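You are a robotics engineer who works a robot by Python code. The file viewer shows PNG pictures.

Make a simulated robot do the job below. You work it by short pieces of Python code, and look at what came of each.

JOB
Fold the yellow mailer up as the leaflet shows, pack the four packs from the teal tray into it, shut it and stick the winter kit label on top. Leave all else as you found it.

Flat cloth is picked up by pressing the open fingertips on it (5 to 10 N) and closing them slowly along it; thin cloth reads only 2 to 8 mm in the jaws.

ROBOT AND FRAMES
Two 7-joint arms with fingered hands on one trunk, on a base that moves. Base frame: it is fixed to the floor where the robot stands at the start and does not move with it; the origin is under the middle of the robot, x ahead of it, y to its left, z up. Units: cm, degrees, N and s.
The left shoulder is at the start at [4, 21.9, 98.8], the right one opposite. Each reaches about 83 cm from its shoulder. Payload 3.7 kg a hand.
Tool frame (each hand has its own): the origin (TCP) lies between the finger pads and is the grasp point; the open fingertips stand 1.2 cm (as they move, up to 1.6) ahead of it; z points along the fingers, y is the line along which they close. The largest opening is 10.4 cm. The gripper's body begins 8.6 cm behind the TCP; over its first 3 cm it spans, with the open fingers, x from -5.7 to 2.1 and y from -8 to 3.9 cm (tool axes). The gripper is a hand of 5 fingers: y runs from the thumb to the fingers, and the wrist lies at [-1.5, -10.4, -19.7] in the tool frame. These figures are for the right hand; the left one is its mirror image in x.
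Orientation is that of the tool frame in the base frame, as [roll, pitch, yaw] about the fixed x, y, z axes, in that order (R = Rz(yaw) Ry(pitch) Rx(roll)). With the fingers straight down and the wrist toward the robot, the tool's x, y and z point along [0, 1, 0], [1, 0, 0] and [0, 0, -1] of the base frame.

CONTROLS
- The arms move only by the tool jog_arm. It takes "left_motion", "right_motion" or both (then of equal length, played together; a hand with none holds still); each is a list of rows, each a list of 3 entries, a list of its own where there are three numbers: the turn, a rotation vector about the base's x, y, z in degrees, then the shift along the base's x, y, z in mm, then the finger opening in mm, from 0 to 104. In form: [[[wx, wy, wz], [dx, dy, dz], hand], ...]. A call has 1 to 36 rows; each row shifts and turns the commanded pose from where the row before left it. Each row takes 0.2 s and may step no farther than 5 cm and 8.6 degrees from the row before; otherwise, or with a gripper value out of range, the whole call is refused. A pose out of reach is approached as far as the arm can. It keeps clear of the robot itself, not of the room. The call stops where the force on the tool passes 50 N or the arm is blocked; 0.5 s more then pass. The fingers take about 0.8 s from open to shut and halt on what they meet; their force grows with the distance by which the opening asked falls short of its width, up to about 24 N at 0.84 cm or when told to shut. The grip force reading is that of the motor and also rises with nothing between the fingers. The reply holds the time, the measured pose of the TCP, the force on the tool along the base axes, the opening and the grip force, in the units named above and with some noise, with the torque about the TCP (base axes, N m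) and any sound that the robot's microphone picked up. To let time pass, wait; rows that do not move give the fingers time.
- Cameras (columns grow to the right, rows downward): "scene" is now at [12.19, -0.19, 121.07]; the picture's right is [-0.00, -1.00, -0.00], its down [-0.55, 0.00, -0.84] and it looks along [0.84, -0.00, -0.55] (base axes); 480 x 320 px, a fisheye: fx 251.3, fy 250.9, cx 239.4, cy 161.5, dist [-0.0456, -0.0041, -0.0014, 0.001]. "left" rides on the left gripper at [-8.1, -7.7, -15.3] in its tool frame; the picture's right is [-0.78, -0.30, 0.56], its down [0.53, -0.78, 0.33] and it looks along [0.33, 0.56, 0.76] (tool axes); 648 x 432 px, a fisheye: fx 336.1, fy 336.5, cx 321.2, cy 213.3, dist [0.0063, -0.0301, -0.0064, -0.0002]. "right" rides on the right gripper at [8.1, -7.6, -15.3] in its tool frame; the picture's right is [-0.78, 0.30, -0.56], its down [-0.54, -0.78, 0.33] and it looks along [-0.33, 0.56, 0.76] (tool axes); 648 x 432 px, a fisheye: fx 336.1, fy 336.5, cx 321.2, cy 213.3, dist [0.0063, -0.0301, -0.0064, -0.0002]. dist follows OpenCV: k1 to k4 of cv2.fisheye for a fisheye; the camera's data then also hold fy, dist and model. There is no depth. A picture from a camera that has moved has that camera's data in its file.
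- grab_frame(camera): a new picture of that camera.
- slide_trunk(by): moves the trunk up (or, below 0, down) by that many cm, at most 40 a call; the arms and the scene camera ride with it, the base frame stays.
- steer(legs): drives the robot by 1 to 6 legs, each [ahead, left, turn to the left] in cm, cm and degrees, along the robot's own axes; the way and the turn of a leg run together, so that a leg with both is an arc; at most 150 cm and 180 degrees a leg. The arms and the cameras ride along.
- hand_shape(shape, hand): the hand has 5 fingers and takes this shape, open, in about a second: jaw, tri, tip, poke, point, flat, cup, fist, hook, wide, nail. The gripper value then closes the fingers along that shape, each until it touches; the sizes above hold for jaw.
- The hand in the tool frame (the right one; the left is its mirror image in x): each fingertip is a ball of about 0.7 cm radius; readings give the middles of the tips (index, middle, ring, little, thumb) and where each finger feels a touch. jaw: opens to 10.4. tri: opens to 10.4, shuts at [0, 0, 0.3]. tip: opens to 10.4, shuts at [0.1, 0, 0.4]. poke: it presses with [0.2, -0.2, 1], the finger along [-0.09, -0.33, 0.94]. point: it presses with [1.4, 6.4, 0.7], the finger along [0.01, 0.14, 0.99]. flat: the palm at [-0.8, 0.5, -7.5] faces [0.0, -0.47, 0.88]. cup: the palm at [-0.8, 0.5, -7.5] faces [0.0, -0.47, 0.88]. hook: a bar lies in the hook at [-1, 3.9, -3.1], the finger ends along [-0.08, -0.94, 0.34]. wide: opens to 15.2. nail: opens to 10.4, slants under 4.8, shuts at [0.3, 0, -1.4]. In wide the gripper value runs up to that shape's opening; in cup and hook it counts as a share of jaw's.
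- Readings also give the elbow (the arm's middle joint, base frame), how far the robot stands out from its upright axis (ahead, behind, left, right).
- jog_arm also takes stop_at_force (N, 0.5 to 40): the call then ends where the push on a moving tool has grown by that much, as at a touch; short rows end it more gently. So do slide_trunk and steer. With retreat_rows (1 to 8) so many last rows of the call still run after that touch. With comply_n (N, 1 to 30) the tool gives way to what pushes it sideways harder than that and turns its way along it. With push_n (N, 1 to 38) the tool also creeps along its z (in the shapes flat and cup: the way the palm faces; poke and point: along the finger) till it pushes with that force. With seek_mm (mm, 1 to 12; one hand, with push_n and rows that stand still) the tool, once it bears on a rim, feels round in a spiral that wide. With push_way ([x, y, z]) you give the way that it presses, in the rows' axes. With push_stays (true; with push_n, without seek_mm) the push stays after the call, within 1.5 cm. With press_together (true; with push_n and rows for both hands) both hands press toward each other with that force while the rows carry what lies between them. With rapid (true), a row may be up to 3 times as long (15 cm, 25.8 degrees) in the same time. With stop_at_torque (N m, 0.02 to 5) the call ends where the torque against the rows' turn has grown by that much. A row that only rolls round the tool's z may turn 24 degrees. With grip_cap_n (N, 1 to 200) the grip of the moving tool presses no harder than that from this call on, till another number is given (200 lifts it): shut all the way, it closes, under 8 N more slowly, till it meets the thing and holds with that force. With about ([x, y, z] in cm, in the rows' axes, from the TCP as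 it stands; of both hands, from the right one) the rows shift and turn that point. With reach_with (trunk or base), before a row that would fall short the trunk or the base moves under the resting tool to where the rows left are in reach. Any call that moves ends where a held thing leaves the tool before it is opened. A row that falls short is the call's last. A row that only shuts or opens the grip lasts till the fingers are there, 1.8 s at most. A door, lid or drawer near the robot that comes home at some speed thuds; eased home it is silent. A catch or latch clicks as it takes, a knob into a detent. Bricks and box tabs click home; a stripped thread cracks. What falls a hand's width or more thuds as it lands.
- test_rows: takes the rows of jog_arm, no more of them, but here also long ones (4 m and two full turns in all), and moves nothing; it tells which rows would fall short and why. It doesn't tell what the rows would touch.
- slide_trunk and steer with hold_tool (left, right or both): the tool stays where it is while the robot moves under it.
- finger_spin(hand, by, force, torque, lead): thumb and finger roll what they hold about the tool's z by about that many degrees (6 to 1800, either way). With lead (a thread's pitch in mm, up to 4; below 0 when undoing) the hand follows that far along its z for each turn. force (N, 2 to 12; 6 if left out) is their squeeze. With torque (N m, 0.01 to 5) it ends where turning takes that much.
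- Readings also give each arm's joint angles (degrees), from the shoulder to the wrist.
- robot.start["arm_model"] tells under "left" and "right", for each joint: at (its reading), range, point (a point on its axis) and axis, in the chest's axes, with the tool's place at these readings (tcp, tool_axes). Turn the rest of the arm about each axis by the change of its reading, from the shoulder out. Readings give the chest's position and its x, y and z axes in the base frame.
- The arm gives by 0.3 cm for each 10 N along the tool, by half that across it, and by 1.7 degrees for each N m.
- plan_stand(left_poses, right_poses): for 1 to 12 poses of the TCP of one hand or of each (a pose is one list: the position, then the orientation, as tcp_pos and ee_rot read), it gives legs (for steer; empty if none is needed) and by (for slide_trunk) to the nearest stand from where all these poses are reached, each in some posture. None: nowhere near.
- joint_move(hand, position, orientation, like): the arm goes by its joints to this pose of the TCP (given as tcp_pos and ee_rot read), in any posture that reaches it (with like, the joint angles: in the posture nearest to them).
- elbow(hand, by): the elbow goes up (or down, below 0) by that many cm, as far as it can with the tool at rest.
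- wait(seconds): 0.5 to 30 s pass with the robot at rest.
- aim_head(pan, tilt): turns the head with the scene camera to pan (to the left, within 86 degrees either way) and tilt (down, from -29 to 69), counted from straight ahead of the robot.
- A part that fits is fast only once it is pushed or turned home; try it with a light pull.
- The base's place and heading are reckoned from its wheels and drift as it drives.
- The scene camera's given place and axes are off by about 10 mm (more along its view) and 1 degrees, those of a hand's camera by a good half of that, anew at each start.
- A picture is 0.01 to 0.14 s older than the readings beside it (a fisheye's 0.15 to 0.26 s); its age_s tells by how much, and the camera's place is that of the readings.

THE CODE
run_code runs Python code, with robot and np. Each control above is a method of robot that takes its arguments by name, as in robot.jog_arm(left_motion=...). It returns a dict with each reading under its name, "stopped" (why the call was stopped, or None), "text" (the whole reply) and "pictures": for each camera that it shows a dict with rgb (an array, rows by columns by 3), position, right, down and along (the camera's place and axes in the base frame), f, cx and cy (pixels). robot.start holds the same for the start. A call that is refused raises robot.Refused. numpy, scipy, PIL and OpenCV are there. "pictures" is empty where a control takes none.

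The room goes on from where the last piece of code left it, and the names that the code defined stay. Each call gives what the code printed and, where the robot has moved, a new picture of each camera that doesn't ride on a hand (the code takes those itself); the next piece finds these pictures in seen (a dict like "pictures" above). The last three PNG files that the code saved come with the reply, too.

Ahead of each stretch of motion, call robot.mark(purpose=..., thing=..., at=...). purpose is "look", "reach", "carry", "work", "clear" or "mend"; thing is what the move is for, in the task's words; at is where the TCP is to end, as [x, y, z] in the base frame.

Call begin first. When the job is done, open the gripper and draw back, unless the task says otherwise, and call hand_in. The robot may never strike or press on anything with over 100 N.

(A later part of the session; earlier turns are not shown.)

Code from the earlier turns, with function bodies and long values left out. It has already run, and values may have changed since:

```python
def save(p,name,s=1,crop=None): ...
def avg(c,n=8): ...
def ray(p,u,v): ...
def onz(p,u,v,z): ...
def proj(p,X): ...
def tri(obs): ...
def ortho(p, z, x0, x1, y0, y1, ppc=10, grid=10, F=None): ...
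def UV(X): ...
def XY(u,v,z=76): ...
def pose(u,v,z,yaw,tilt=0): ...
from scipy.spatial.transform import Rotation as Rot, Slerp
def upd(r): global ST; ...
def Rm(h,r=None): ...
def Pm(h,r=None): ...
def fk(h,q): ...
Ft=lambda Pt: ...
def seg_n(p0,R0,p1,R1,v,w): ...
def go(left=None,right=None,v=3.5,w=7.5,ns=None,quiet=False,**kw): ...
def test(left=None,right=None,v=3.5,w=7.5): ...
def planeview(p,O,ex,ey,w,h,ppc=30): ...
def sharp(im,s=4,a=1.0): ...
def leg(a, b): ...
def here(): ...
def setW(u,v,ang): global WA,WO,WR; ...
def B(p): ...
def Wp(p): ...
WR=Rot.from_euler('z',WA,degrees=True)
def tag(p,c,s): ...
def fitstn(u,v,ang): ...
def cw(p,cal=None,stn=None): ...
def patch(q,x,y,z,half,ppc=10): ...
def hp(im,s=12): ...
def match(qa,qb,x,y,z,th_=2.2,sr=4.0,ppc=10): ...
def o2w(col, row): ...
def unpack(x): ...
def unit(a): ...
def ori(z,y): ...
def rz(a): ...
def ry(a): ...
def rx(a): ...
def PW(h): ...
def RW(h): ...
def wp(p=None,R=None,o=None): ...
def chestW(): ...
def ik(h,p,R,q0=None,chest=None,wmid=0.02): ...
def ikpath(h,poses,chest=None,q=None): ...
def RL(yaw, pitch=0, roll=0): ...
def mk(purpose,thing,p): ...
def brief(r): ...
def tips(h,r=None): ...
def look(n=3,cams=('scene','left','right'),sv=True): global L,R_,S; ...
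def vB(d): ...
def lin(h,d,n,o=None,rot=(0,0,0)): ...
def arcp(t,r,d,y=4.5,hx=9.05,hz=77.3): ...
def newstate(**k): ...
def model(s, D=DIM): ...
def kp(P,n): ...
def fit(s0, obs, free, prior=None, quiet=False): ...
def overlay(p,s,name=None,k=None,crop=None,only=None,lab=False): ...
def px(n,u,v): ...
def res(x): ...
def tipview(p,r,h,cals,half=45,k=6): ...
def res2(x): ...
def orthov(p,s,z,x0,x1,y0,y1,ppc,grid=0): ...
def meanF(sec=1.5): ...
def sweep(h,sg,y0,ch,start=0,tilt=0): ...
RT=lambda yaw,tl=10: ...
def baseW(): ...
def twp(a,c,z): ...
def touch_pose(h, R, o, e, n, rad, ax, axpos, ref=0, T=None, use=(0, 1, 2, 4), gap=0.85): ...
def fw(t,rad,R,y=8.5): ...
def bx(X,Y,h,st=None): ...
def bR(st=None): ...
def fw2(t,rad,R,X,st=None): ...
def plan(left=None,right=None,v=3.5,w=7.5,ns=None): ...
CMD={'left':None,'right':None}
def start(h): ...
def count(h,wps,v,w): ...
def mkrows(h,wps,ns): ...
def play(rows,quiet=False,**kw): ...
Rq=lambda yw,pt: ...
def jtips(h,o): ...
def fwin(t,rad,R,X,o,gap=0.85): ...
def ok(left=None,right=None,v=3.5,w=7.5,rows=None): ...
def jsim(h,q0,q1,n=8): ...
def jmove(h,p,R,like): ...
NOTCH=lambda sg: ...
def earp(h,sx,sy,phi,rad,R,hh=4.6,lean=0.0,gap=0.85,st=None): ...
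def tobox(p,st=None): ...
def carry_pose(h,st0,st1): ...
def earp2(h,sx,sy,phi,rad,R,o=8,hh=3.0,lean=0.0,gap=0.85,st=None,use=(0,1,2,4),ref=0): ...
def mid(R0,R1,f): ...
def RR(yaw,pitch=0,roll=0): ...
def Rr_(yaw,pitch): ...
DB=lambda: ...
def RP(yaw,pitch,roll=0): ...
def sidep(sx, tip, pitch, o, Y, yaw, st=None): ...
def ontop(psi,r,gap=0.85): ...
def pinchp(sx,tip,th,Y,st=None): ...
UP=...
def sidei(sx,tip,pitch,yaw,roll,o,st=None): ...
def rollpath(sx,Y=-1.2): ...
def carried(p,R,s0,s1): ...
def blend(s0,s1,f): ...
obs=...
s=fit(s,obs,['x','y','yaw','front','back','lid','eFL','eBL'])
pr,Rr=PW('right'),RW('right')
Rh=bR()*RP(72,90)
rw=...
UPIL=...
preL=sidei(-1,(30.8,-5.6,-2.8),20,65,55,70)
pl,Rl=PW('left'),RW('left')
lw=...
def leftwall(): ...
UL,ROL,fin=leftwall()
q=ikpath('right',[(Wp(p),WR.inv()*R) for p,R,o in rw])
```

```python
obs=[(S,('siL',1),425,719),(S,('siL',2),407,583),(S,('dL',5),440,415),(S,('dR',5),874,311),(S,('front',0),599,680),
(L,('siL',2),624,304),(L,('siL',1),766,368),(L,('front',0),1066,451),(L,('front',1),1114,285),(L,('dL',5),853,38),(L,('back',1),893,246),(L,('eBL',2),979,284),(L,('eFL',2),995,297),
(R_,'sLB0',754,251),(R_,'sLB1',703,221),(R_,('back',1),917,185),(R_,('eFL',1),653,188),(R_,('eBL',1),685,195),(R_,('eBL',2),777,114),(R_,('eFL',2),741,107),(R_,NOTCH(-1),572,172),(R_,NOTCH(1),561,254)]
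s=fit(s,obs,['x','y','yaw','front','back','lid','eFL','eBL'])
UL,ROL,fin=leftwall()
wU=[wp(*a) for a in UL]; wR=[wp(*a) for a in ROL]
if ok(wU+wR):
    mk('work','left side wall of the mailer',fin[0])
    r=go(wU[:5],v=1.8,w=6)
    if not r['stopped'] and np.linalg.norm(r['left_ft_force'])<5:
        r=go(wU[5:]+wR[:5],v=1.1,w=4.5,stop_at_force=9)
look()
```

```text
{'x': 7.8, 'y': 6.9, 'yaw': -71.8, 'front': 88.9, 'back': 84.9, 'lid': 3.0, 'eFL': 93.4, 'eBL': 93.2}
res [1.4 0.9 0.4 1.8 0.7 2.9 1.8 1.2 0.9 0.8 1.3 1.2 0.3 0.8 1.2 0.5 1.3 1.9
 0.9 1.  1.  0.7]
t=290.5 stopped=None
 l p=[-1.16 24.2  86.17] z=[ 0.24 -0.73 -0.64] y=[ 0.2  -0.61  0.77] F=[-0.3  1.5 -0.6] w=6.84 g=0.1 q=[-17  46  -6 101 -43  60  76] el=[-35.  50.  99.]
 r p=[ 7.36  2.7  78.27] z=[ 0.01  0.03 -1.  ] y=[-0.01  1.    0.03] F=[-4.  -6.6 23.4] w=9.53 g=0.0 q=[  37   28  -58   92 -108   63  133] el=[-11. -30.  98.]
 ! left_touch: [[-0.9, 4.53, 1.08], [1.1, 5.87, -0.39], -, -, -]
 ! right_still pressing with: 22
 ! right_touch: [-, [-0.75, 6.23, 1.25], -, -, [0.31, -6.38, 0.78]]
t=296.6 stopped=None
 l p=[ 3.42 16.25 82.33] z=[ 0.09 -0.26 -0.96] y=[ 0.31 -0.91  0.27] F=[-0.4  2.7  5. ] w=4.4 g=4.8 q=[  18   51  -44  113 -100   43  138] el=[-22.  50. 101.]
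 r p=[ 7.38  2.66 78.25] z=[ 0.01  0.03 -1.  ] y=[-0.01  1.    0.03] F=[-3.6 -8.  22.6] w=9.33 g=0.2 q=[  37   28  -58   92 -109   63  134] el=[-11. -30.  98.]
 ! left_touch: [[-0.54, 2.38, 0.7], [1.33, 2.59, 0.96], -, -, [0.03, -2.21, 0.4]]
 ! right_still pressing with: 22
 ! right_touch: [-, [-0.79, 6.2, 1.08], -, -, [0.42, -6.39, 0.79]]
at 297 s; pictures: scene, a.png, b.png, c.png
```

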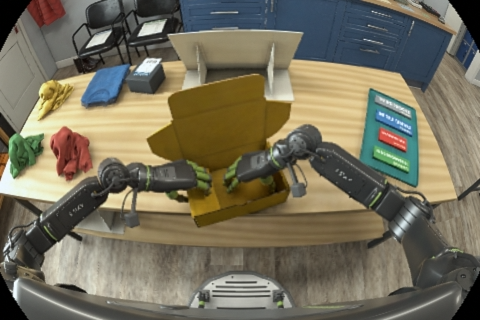

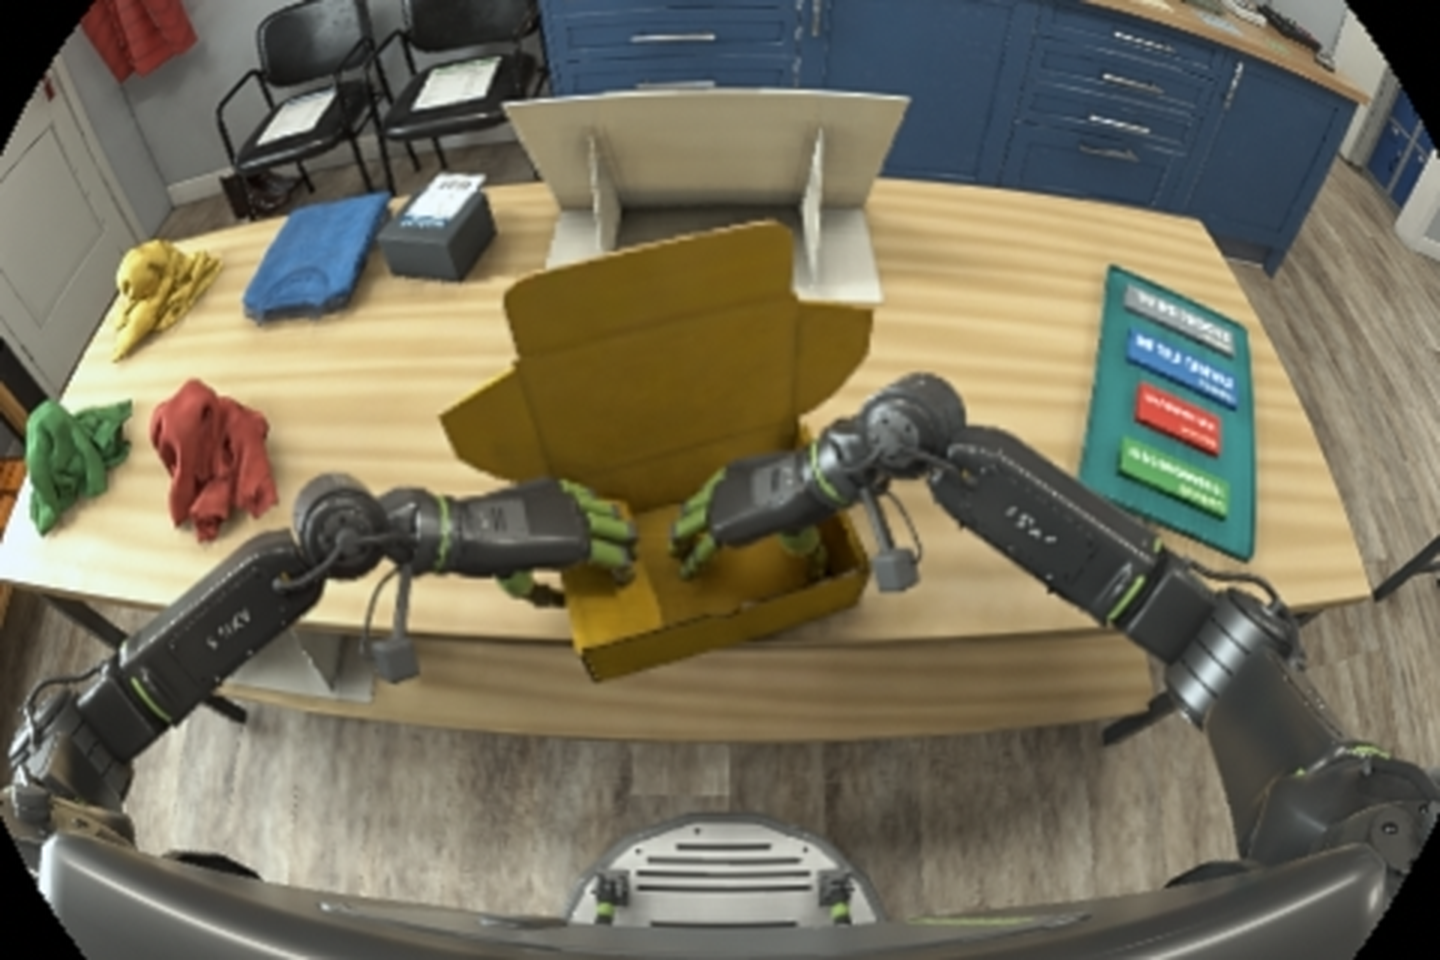

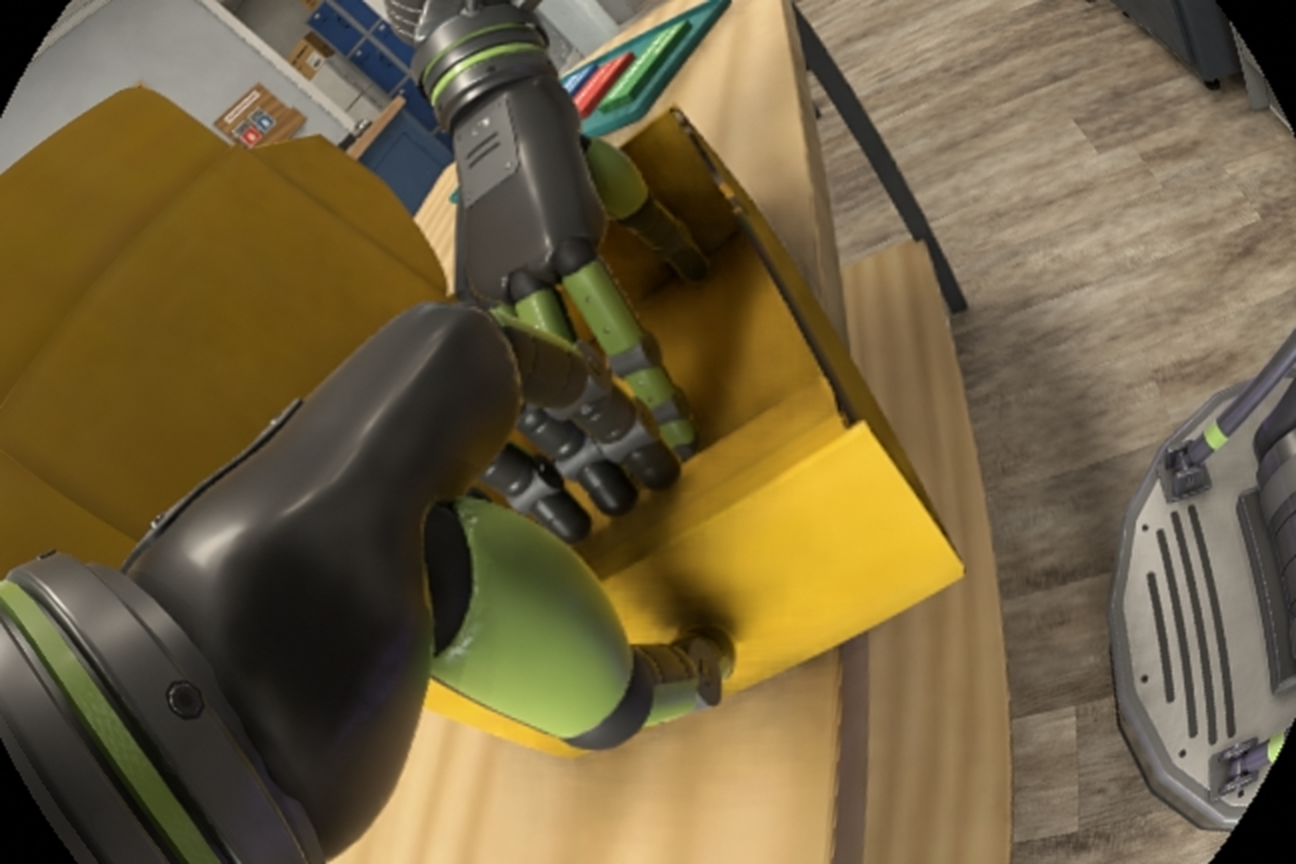

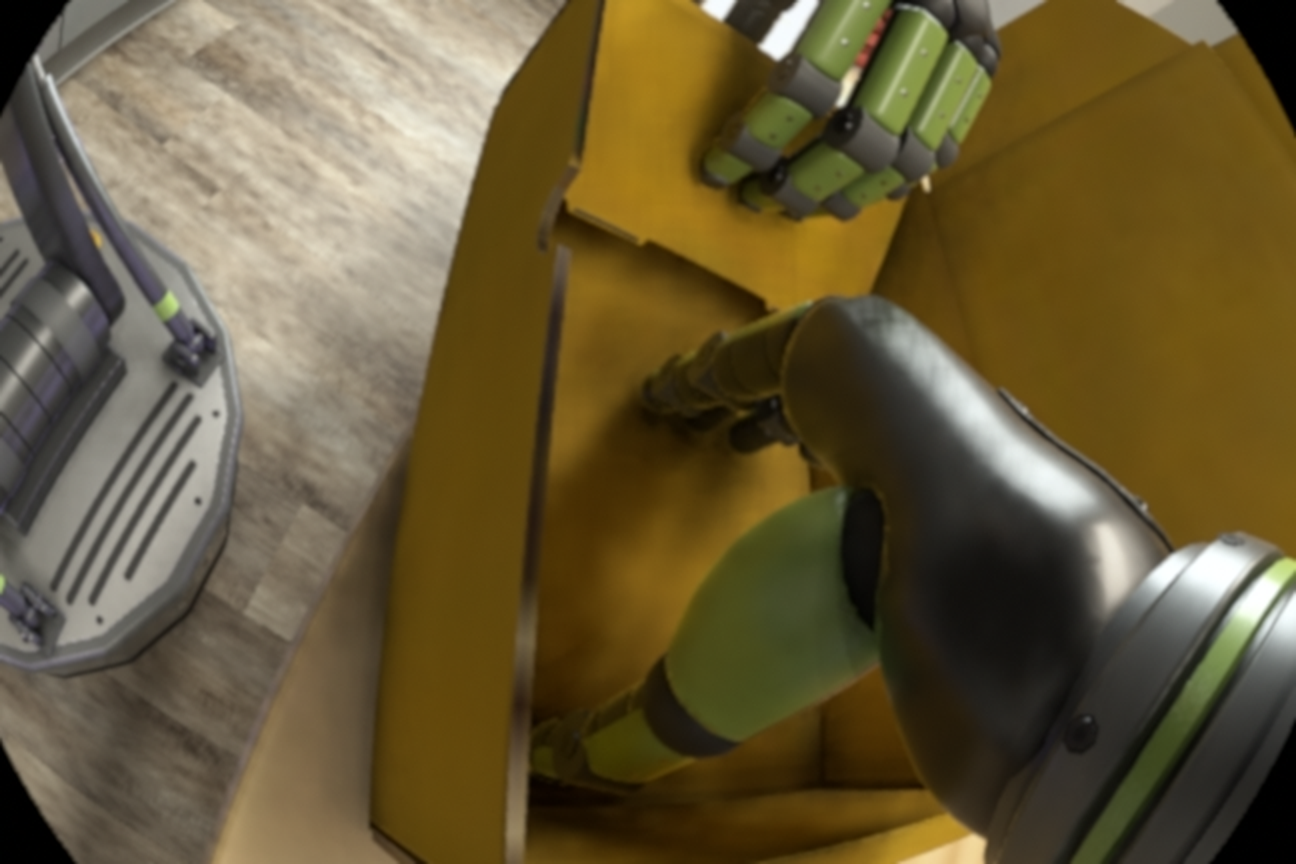

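```python
w5=[wp(fin[0],fin[1],8),wp(fin[0],fin[1],0)]
if ok(wR[5:]+w5):
    mk('work','inner panel of the left side wall',fin[0])
    r=go(wR[5:],ns=[3,3],stop_at_force=14,grip_cap_n=200)
    if not r['stopped']: r=go(w5,ns=[3,4])
look()
```

```text
t=301.0 stopped=None
 l p=[ 3.29 16.91 80.12] z=[ 0.03 -0.07 -1.  ] y=[ 0.32 -0.94  0.07] F=[-2.3  7.7  6.7] w=2.98 g=7.1 q=[  23   48  -49  112 -113   53  150] el=[-20.  49. 101.]
 r p=[ 7.38  2.73 78.27] z=[ 0.01  0.03 -1.  ] y=[-0.01  1.    0.03] F=[-3.2 -8.2 21.7] w=9.44 g=0.1 q=[  37   28  -58   92 -108   63  133] el=[-11. -30.  98.]
 ! left_touch: [[-0.63, 1.36, 0.46], [1.08, 1.42, 0.5], -, -, [0.02, -1.44, 0.12]]
 ! right_still pressing with: 22
 ! right_touch: [-, [-0.82, 6.18, 1.2], -, -, [0.36, -6.4, 0.84]]
t=302.8 stopped=None
 l p=[ 3.17 17.27 79.96] z=[ 0.    0.03 -1.  ] y=[ 0.32 -0.95 -0.02] F=[ 1.5 -0.5  8.6] w=2.36 g=24.2 q=[  25   46  -50  113 -118   59  155] el=[-19.  49. 100.]
 r p=[ 7.38  2.68 78.24] z=[ 0.01  0.02 -1.  ] y=[-0.01  1.    0.02] F=[-1.9 -6.  22.7] w=9.41 g=0.1 q=[  37   28  -58   92 -109   63  134] el=[-11. -30.  98.]
 ! left_mean force: [-1.34, 0.48, 8.77]
 ! left_touch: [[-0.57, 1.46, 0.49], [1.22, 1.53, 0.64], [2.86, 1.43, 0.1], -, [0.01, -1.08, 0.19]]
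 ! right_mean force: [-0.56, 6.55, 22.43]
 ! right_still pressing with: 22
 ! right_touch: [-, [-0.93, 6.26, 1.13], -, -, [0.29, -6.31, 0.74]]
at 304 s; pictures: scene, a.png, b.png, c.png
```

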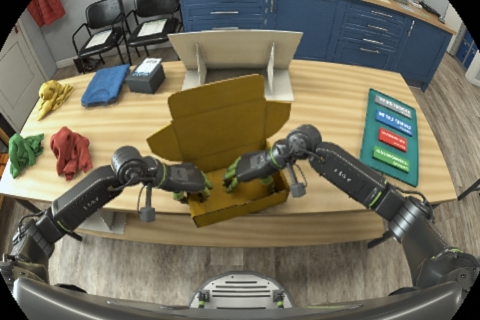

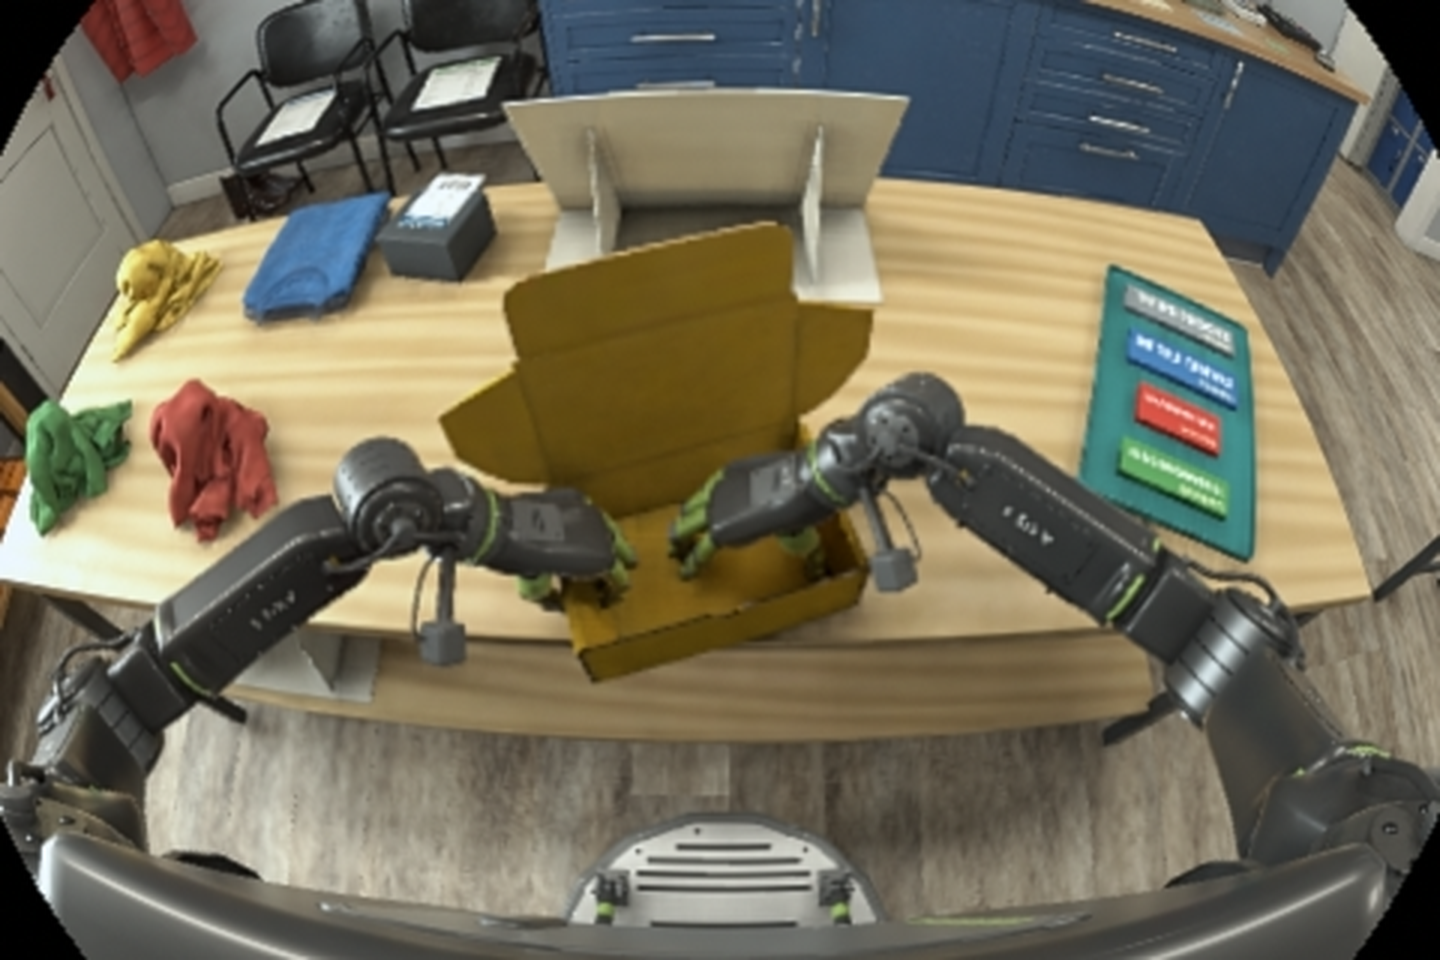

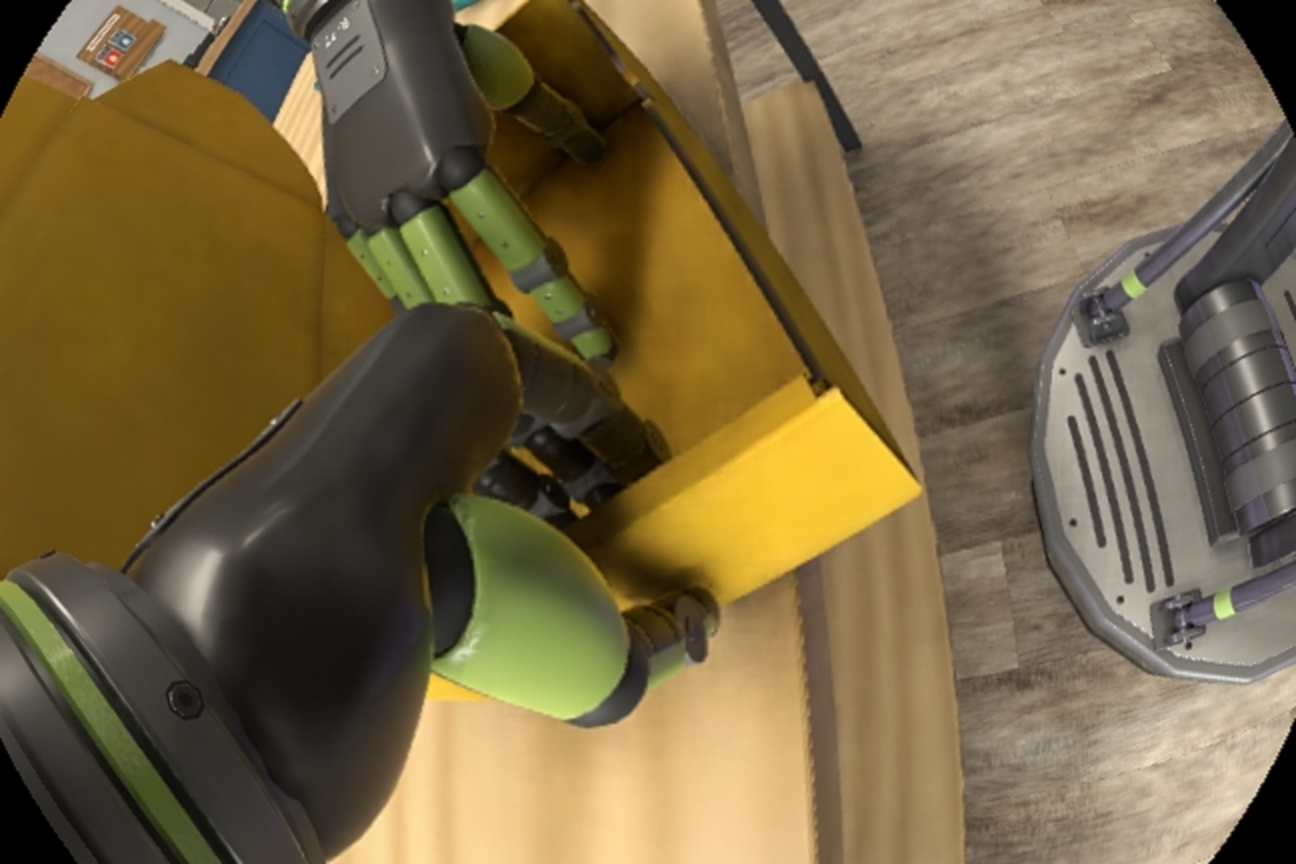

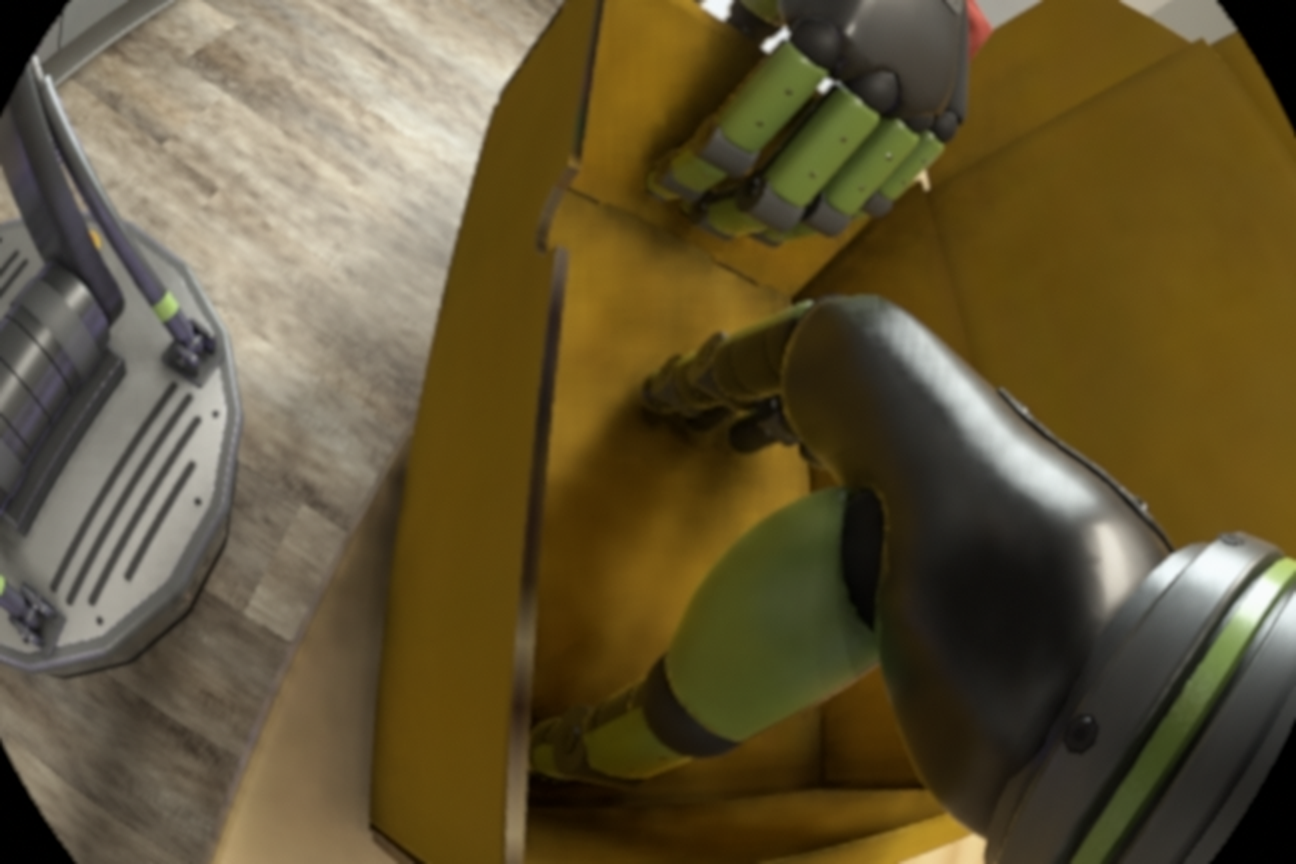

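```python
CMD['left']=None
print(tobox(tips('left')).round(2))
a1=pinchp(-1,(8.45,2.5),(13.1,2.8),-1.2); a2=pinchp(-1,(8.35,1.8),(13.1,2.2),-1.2); a3=pinchp(-1,(10.3,1.85),(12.85,2.1),-1.2)
w4=[wp(*a1[0]),wp(*a2[0])]
if ok(w4):
    r=go(w4,ns=[2,2]); print(tobox(tips('left')).round(2))
    CMD['left']=None
    dz=PW('left')[2]-a3[0][0][2]
    p5=a3[0][0]+[0,0,dz+.05]
    if not r['stopped']: r=go([wp(p5,a3[0][1],8),wp(p5,a3[0][1],0)],ns=[3,4])
look()
```

```text
[[ -9.31  -1.71   2.46]
 [ -9.38  -0.04   2.49]
 [ -9.35   1.69   2.81]
 [ -9.35   3.03   3.95]
 [-12.79  -1.13   2.66]]
t=307.5 stopped=None
 l p=[ 3.13 17.1  79.05] z=[-0.03  0.05 -1.  ] y=[ 0.31 -0.95 -0.06] F=[-0.3  0.1  0.5] w=3.08 g=2.5 q=[  26   44  -51  111 -119   61  155] el=[-18.  48. 100.]
 r p=[ 7.4   2.73 78.25] z=[ 0.01  0.03 -1.  ] y=[-0.01  1.    0.03] F=[-3.3 -6.5 21.4] w=9.43 g=0.1 q=[  37   28  -58   92 -109   63  134] el=[-11. -30.  98.]
 ! left_touch: [[-0.54, 1.77, 0.55], [1.06, 1.81, 0.65], -, -, [-0.11, -1.21, 0.2]]
 ! right_still pressing with: 22
 ! right_touch: [-, [-0.74, 6.18, 1.13], -, -, [0.3, -6.43, 0.9]]
[[ -8.78  -1.77   1.35]
 [ -8.7   -0.17   1.3 ]
 [ -8.78   1.63   1.65]
 [ -8.72   3.1    2.97]
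 [-13.06  -1.36   1.85]]
t=309.7 stopped=None
 l p=[ 2.92 17.87 78.79] z=[-0.01  0.02 -1.  ] y=[ 0.31 -0.95 -0.02] F=[-2.1  6.7 -0.2] w=1.83 g=24.0 q=[  24   46  -50  111 -117   57  152] el=[-19.  49. 100.]
 r p=[ 7.37  2.77 78.22] z=[ 0.01  0.03 -1.  ] y=[-0.01  1.    0.03] F=[-2.9 -8.6 22.3] w=9.43 g=0.0 q=[  37   28  -58   92 -108   63  133] el=[-11. -30.  98.]
 ! left_mean force: [4.85, -3.85, 0.16]
 ! left_touch: [[-0.56, 1.0, 0.29], [1.17, 0.95, 0.27], [2.82, 1.09, 0.09], -, [-0.14, -0.44, 0.1]]
 ! right_mean force: [-1.06, 7.8, 22.23]
 ! right_still pressing with: 22
 ! right_touch: [-, [-0.78, 6.23, 1.0], -, -, [0.34, -6.39, 0.8]]
at 310 s; pictures: scene, a.png, b.png, c.png
```

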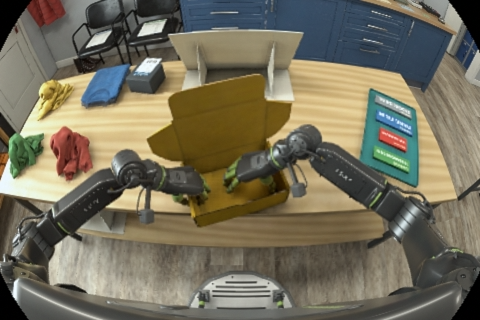

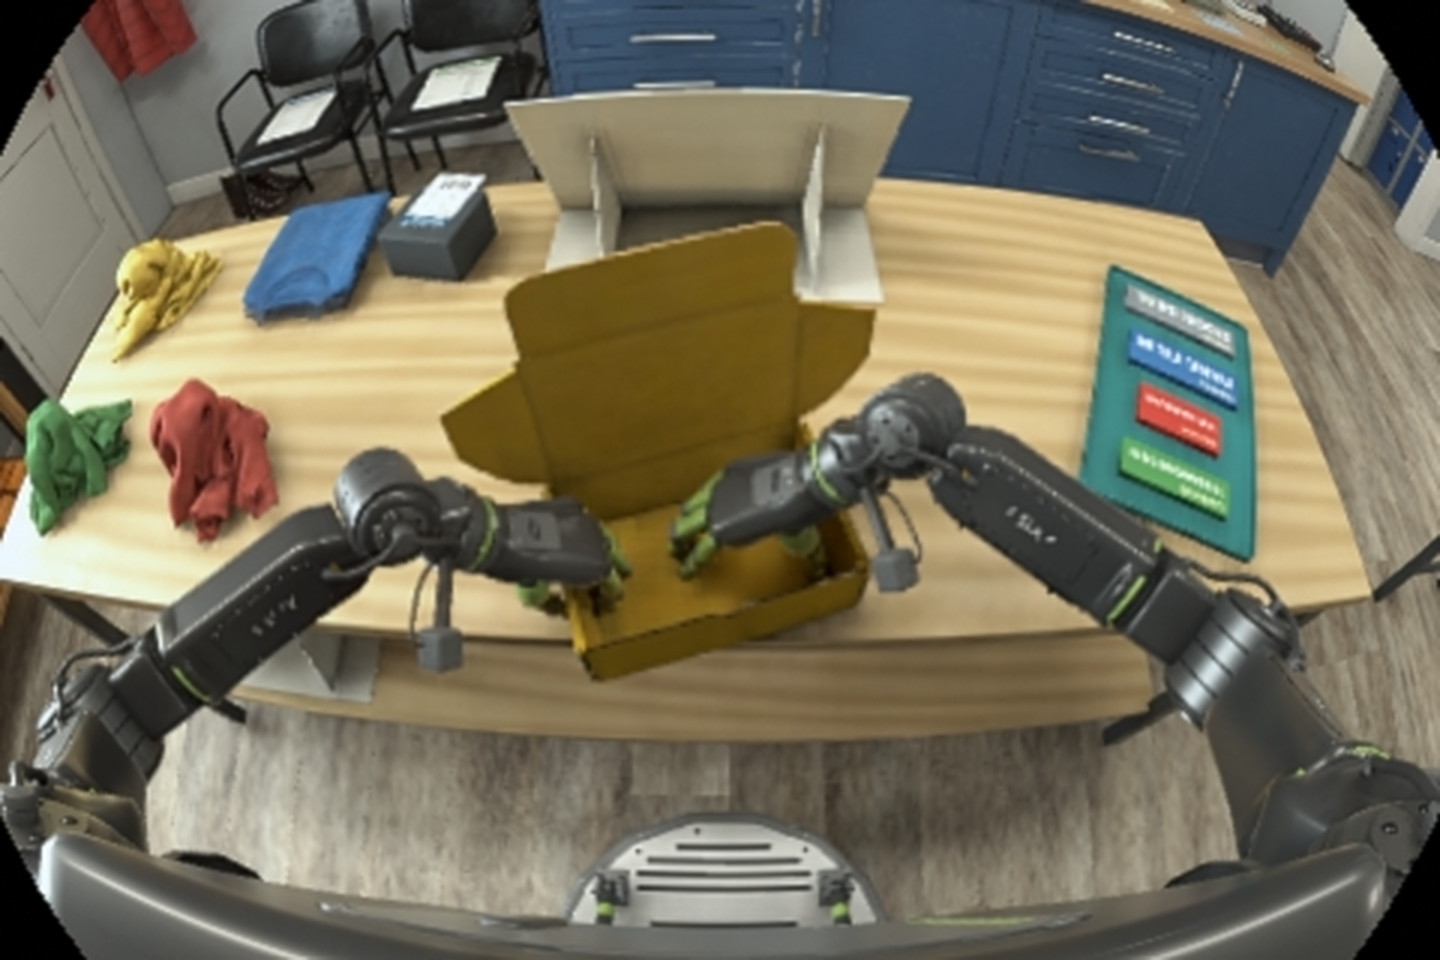

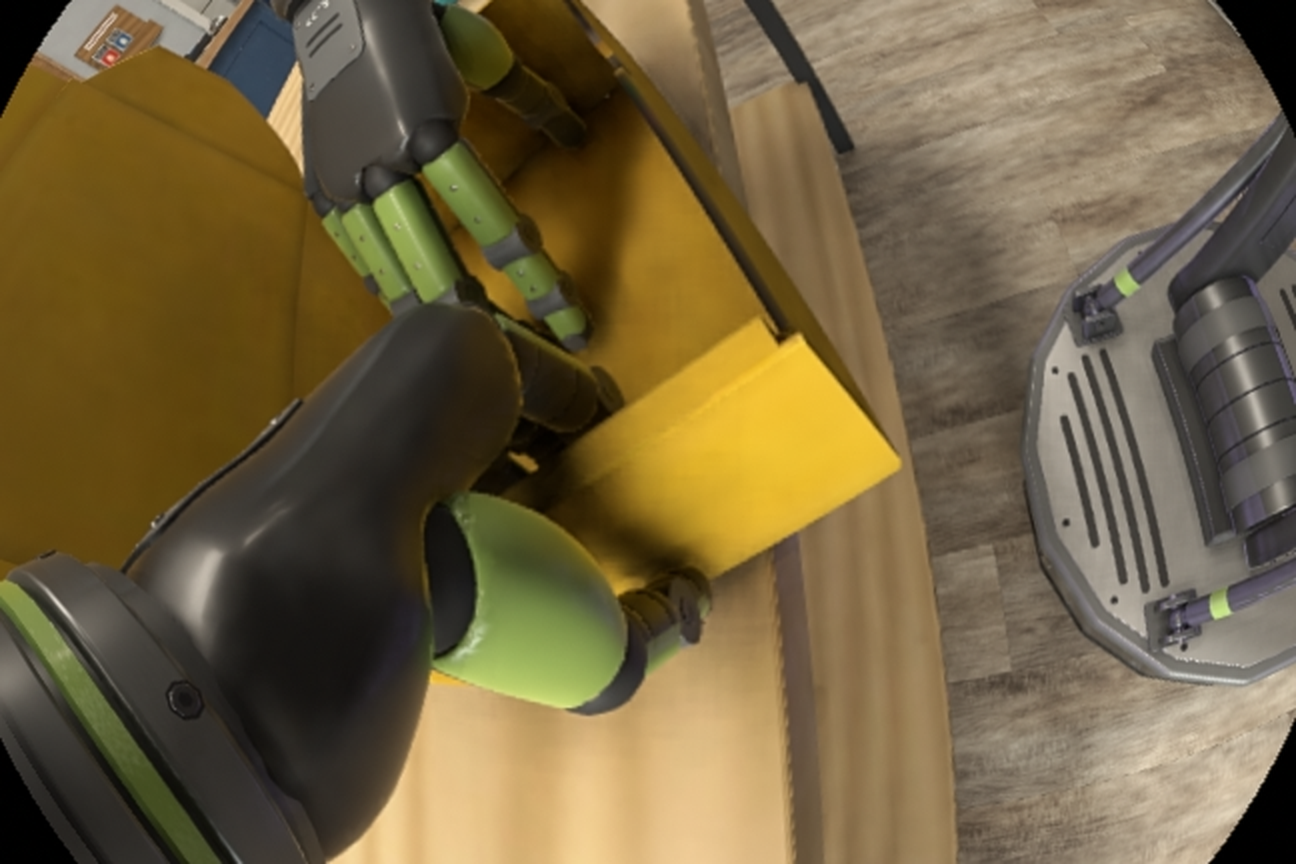

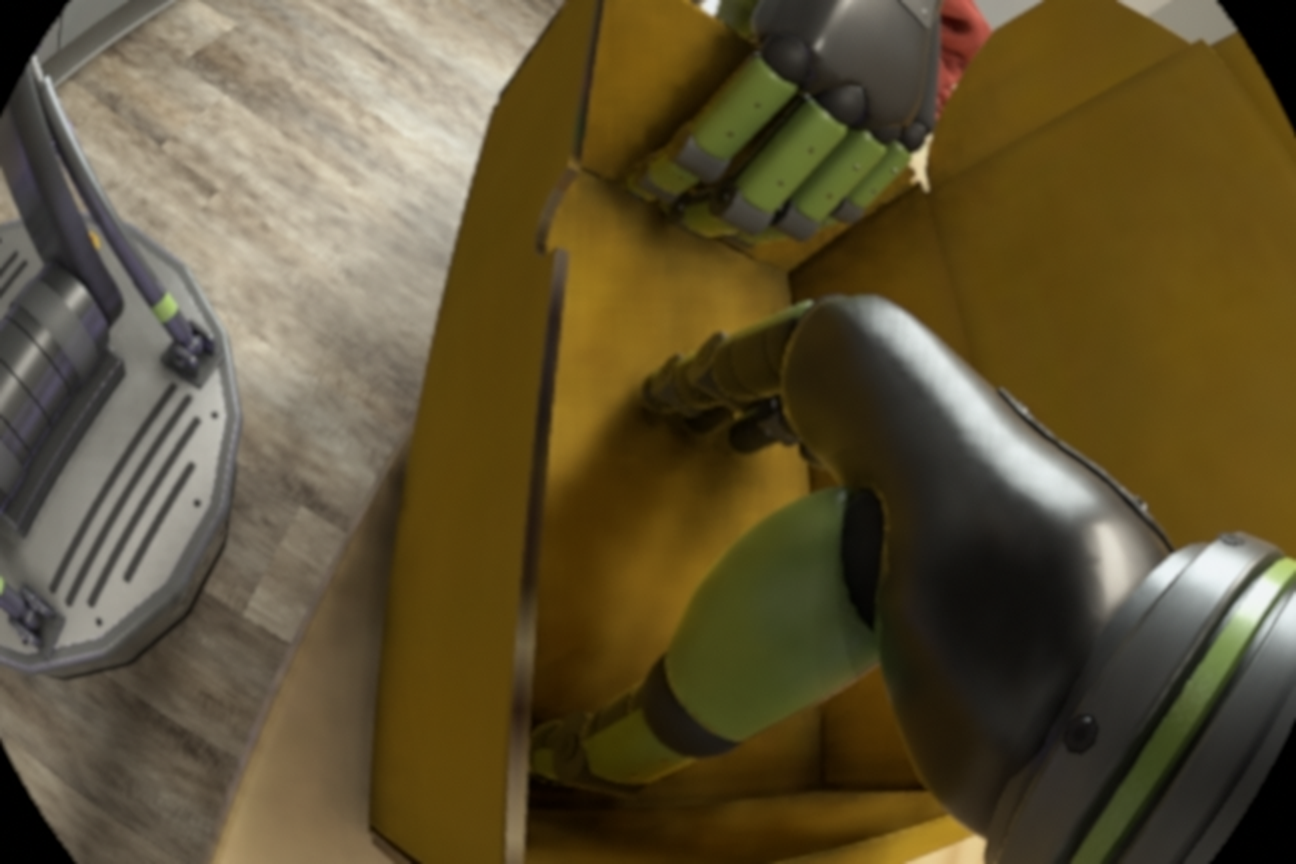

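```python
p0,R0=start('left'); print(tobox(Wp(p0)),tobox(tips('left')).round(2))
Xb=rz(s['yaw']).apply([1,0,0]); Yb=rz(s['yaw']).apply([0,1,0])
Rn=Rot.from_rotvec(np.radians(-4)*Yb)*(WR.inv()*R0)
print((rz(s['yaw']).inv()*Rn).as_matrix().round(2))
pn=Wp(p0)-0.6*Xb+[0,0,.1]
r=go([wp(pn,Rn,0),wp(pn,Rn,0)],ns=[4,3])
print(tobox(tips('left')).round(2))
look()
```

```text
[-11.546944  -1.2        1.95    ] [[-1.035e+01 -1.840e+00  1.360e+00]
 [-1.030e+01 -1.000e-02  1.430e+00]
 [-1.040e+01  1.660e+00  1.690e+00]
 [-1.012e+01  3.080e+00  2.800e+00]
 [-1.288e+01 -1.250e+00  1.600e+00]]
[[-0.    1.    0.05]
 [ 1.    0.   -0.  ]
 [-0.    0.05 -1.  ]]
t=313.9 stopped=None
 l p=[ 2.81 18.11 78.92] z=[ 0.01 -0.05 -1.  ] y=[ 0.3  -0.95  0.05] F=[-1.8  1.  -0.1] w=1.11 g=23.9 q=[  22   48  -49  111 -112   53  147] el=[-20.  50. 101.]
 r p=[ 7.39  2.72 78.24] z=[ 0.01  0.03 -1.  ] y=[-0.01  1.    0.03] F=[-3.6 -6.9 23.1] w=9.38 g=0.0 q=[  37   28  -58   92 -109   63  134] el=[-11. -30.  98.]
 ! left_mean force: [1.45, -0.55, 0.11]
 ! left_touch: [[-0.6, 0.8, 0.26], [1.12, 0.73, 0.28], [2.68, 0.81, -0.08], [4.29, 0.75, -1.16], [-0.12, -0.18, 0.14]]
 ! right_mean force: [-0.61, 7.42, 23.53]
 ! right_still pressing with: 22
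 ! right_touch: [-, [-0.83, 6.19, 1.23], -, -, [0.34, -6.36, 0.78]]
[[-10.96  -1.85   1.56]
 [-10.95  -0.12   1.52]
 [-10.78   1.54   1.89]
 [-10.85   3.08   3.07]
 [-12.84  -1.27   1.62]]
at 315 s; pictures: scene, a.png, b.png, c.png
```

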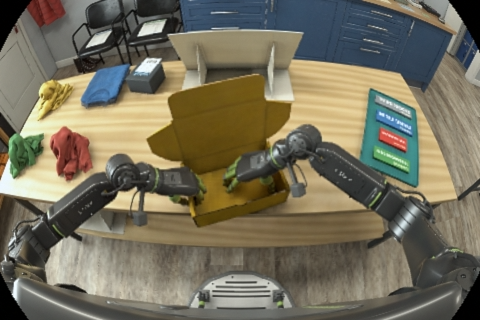

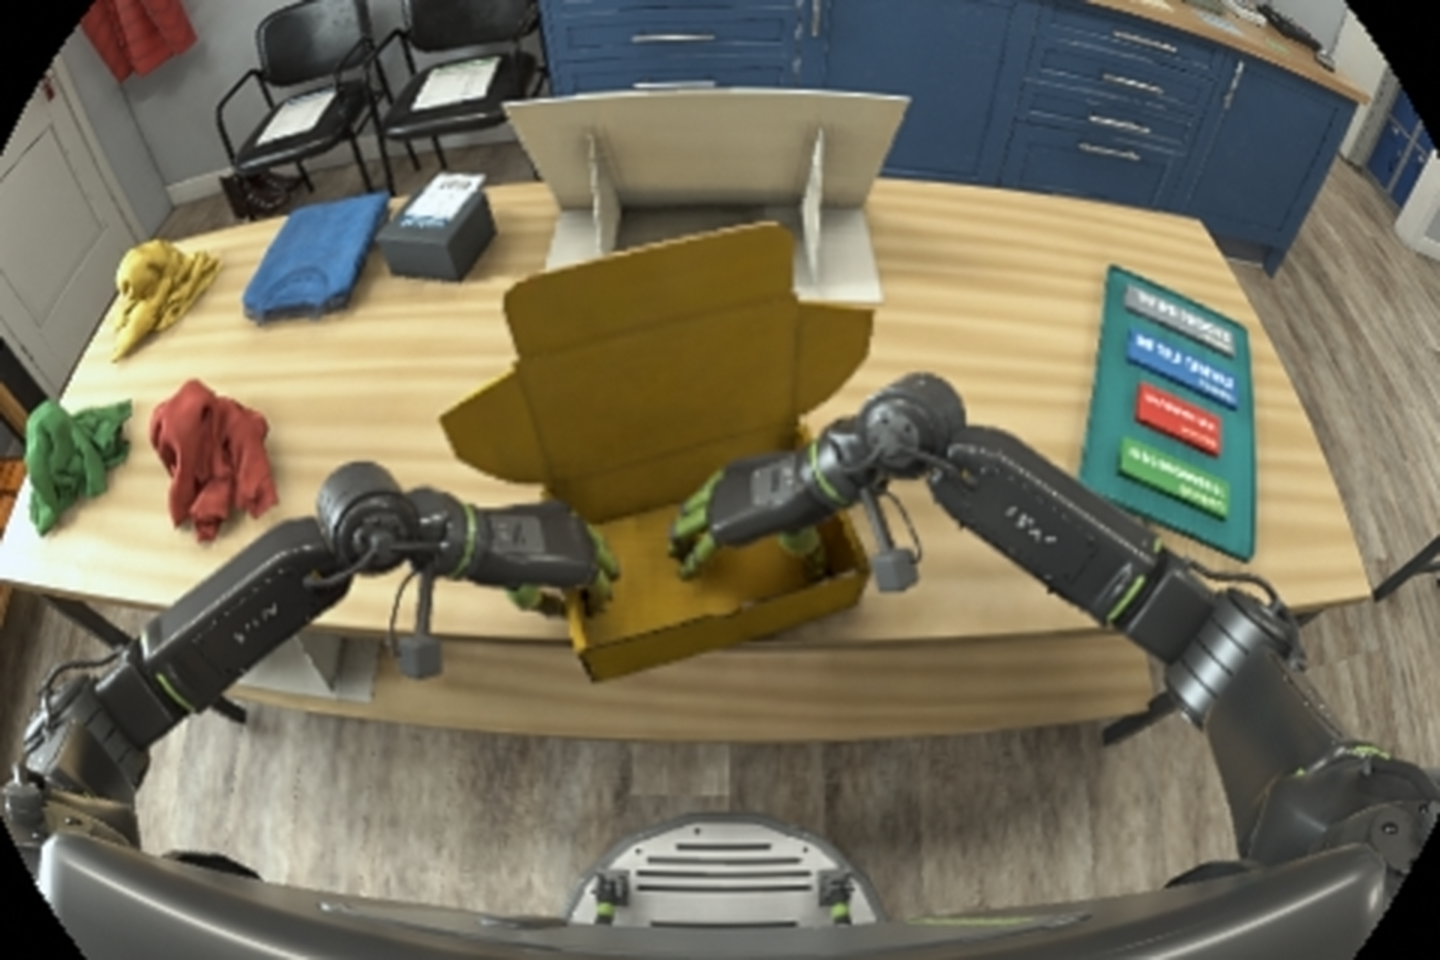

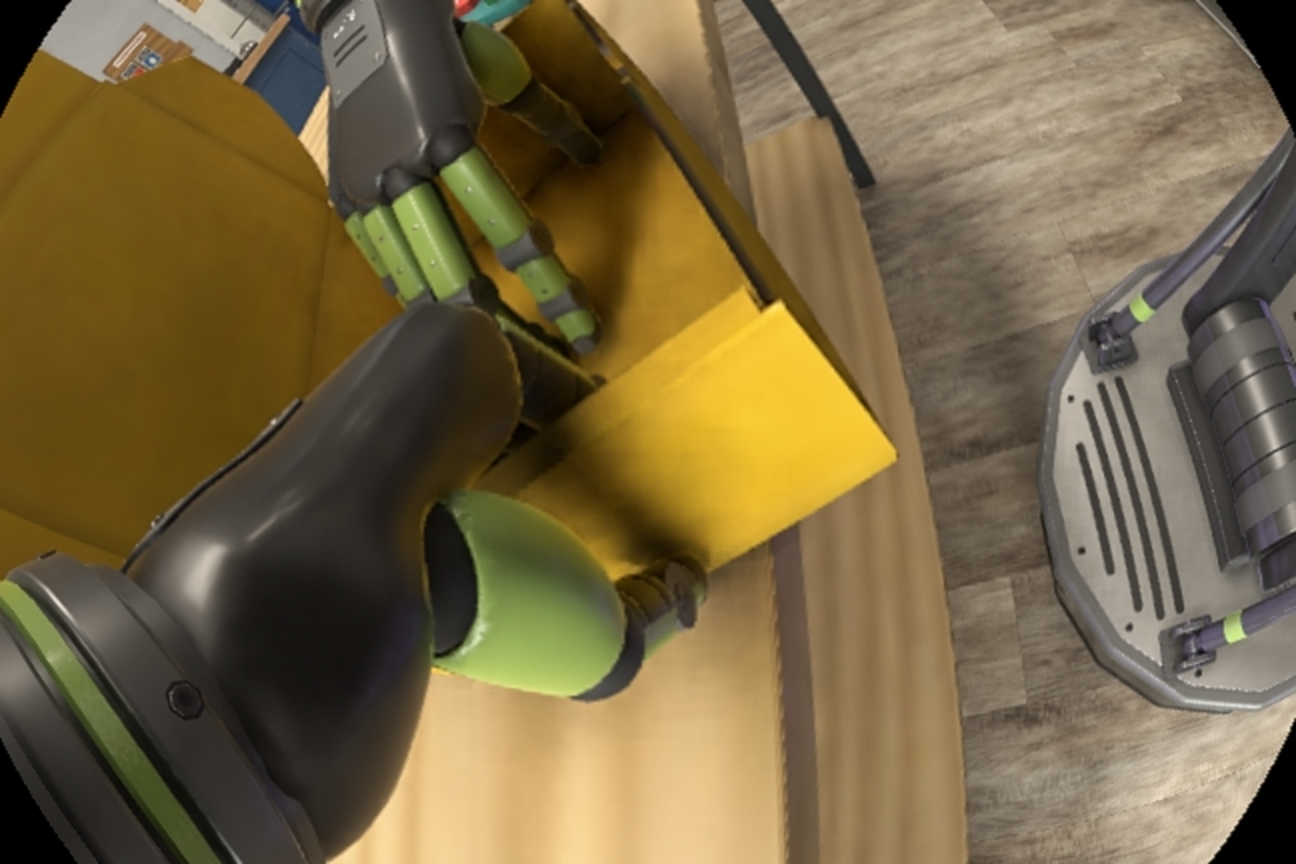

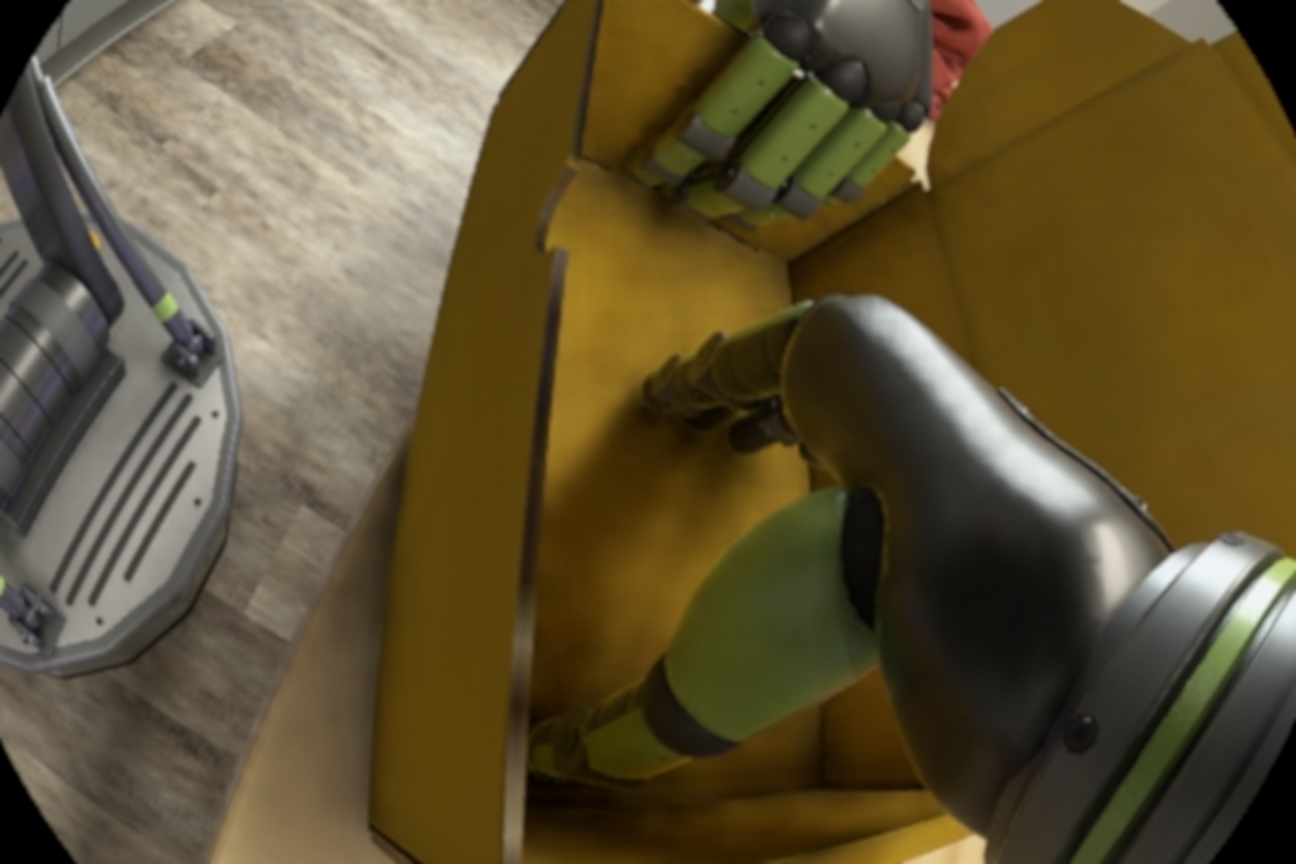

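```python
Lb=L; Rb_=R_
p0,R0=start('left')
Rn=Rot.from_rotvec(np.radians(7)*Yb)*(WR.inv()*R0)
pn=Wp(p0)+0.1*Xb+[0,0,-.5]
r=go([wp(pn,Rn,0),wp(pn,Rn,0)],ns=[4,2])
print(tobox(tips('left')).round(2))
look()
```

```text
t=318.1 stopped=None
 l p=[ 2.92 18.02 78.88] z=[-0.02  0.06 -1.  ] y=[ 0.31 -0.95 -0.07] F=[-2.2  4.9  5.4] w=1.03 g=24.3 q=[  25   45  -51  111 -119   61  154] el=[-18.  48. 100.]
 r p=[ 7.41  2.76 78.23] z=[ 0.01  0.03 -1.  ] y=[-0.    1.    0.03] F=[-2.4 -4.8 21.8] w=9.31 g=0.0 q=[  37   28  -58   92 -109   63  134] el=[-11. -30.  98.]
 ! left_mean force: [3.85, -2.19, 5.64]
 ! left_touch: [[-0.56, 0.72, 0.25], [1.03, 0.66, 0.21], [2.71, 0.61, -0.1], -, [-0.05, -0.26, 0.08]]
 ! right_mean force: [-1.06, 5.13, 21.6]
 ! right_still pressing with: 22
 ! right_touch: [-, [-0.8, 6.28, 1.25], -, -, [0.34, -6.35, 0.77]]
[[-10.98  -1.76   1.41]
 [-11.04  -0.2    1.45]
 [-10.89   1.59   1.72]
 [-10.9    3.06   2.96]
 [-12.87  -1.3    1.61]]
at 319 s; pictures: scene, a.png, b.png, c.png
```

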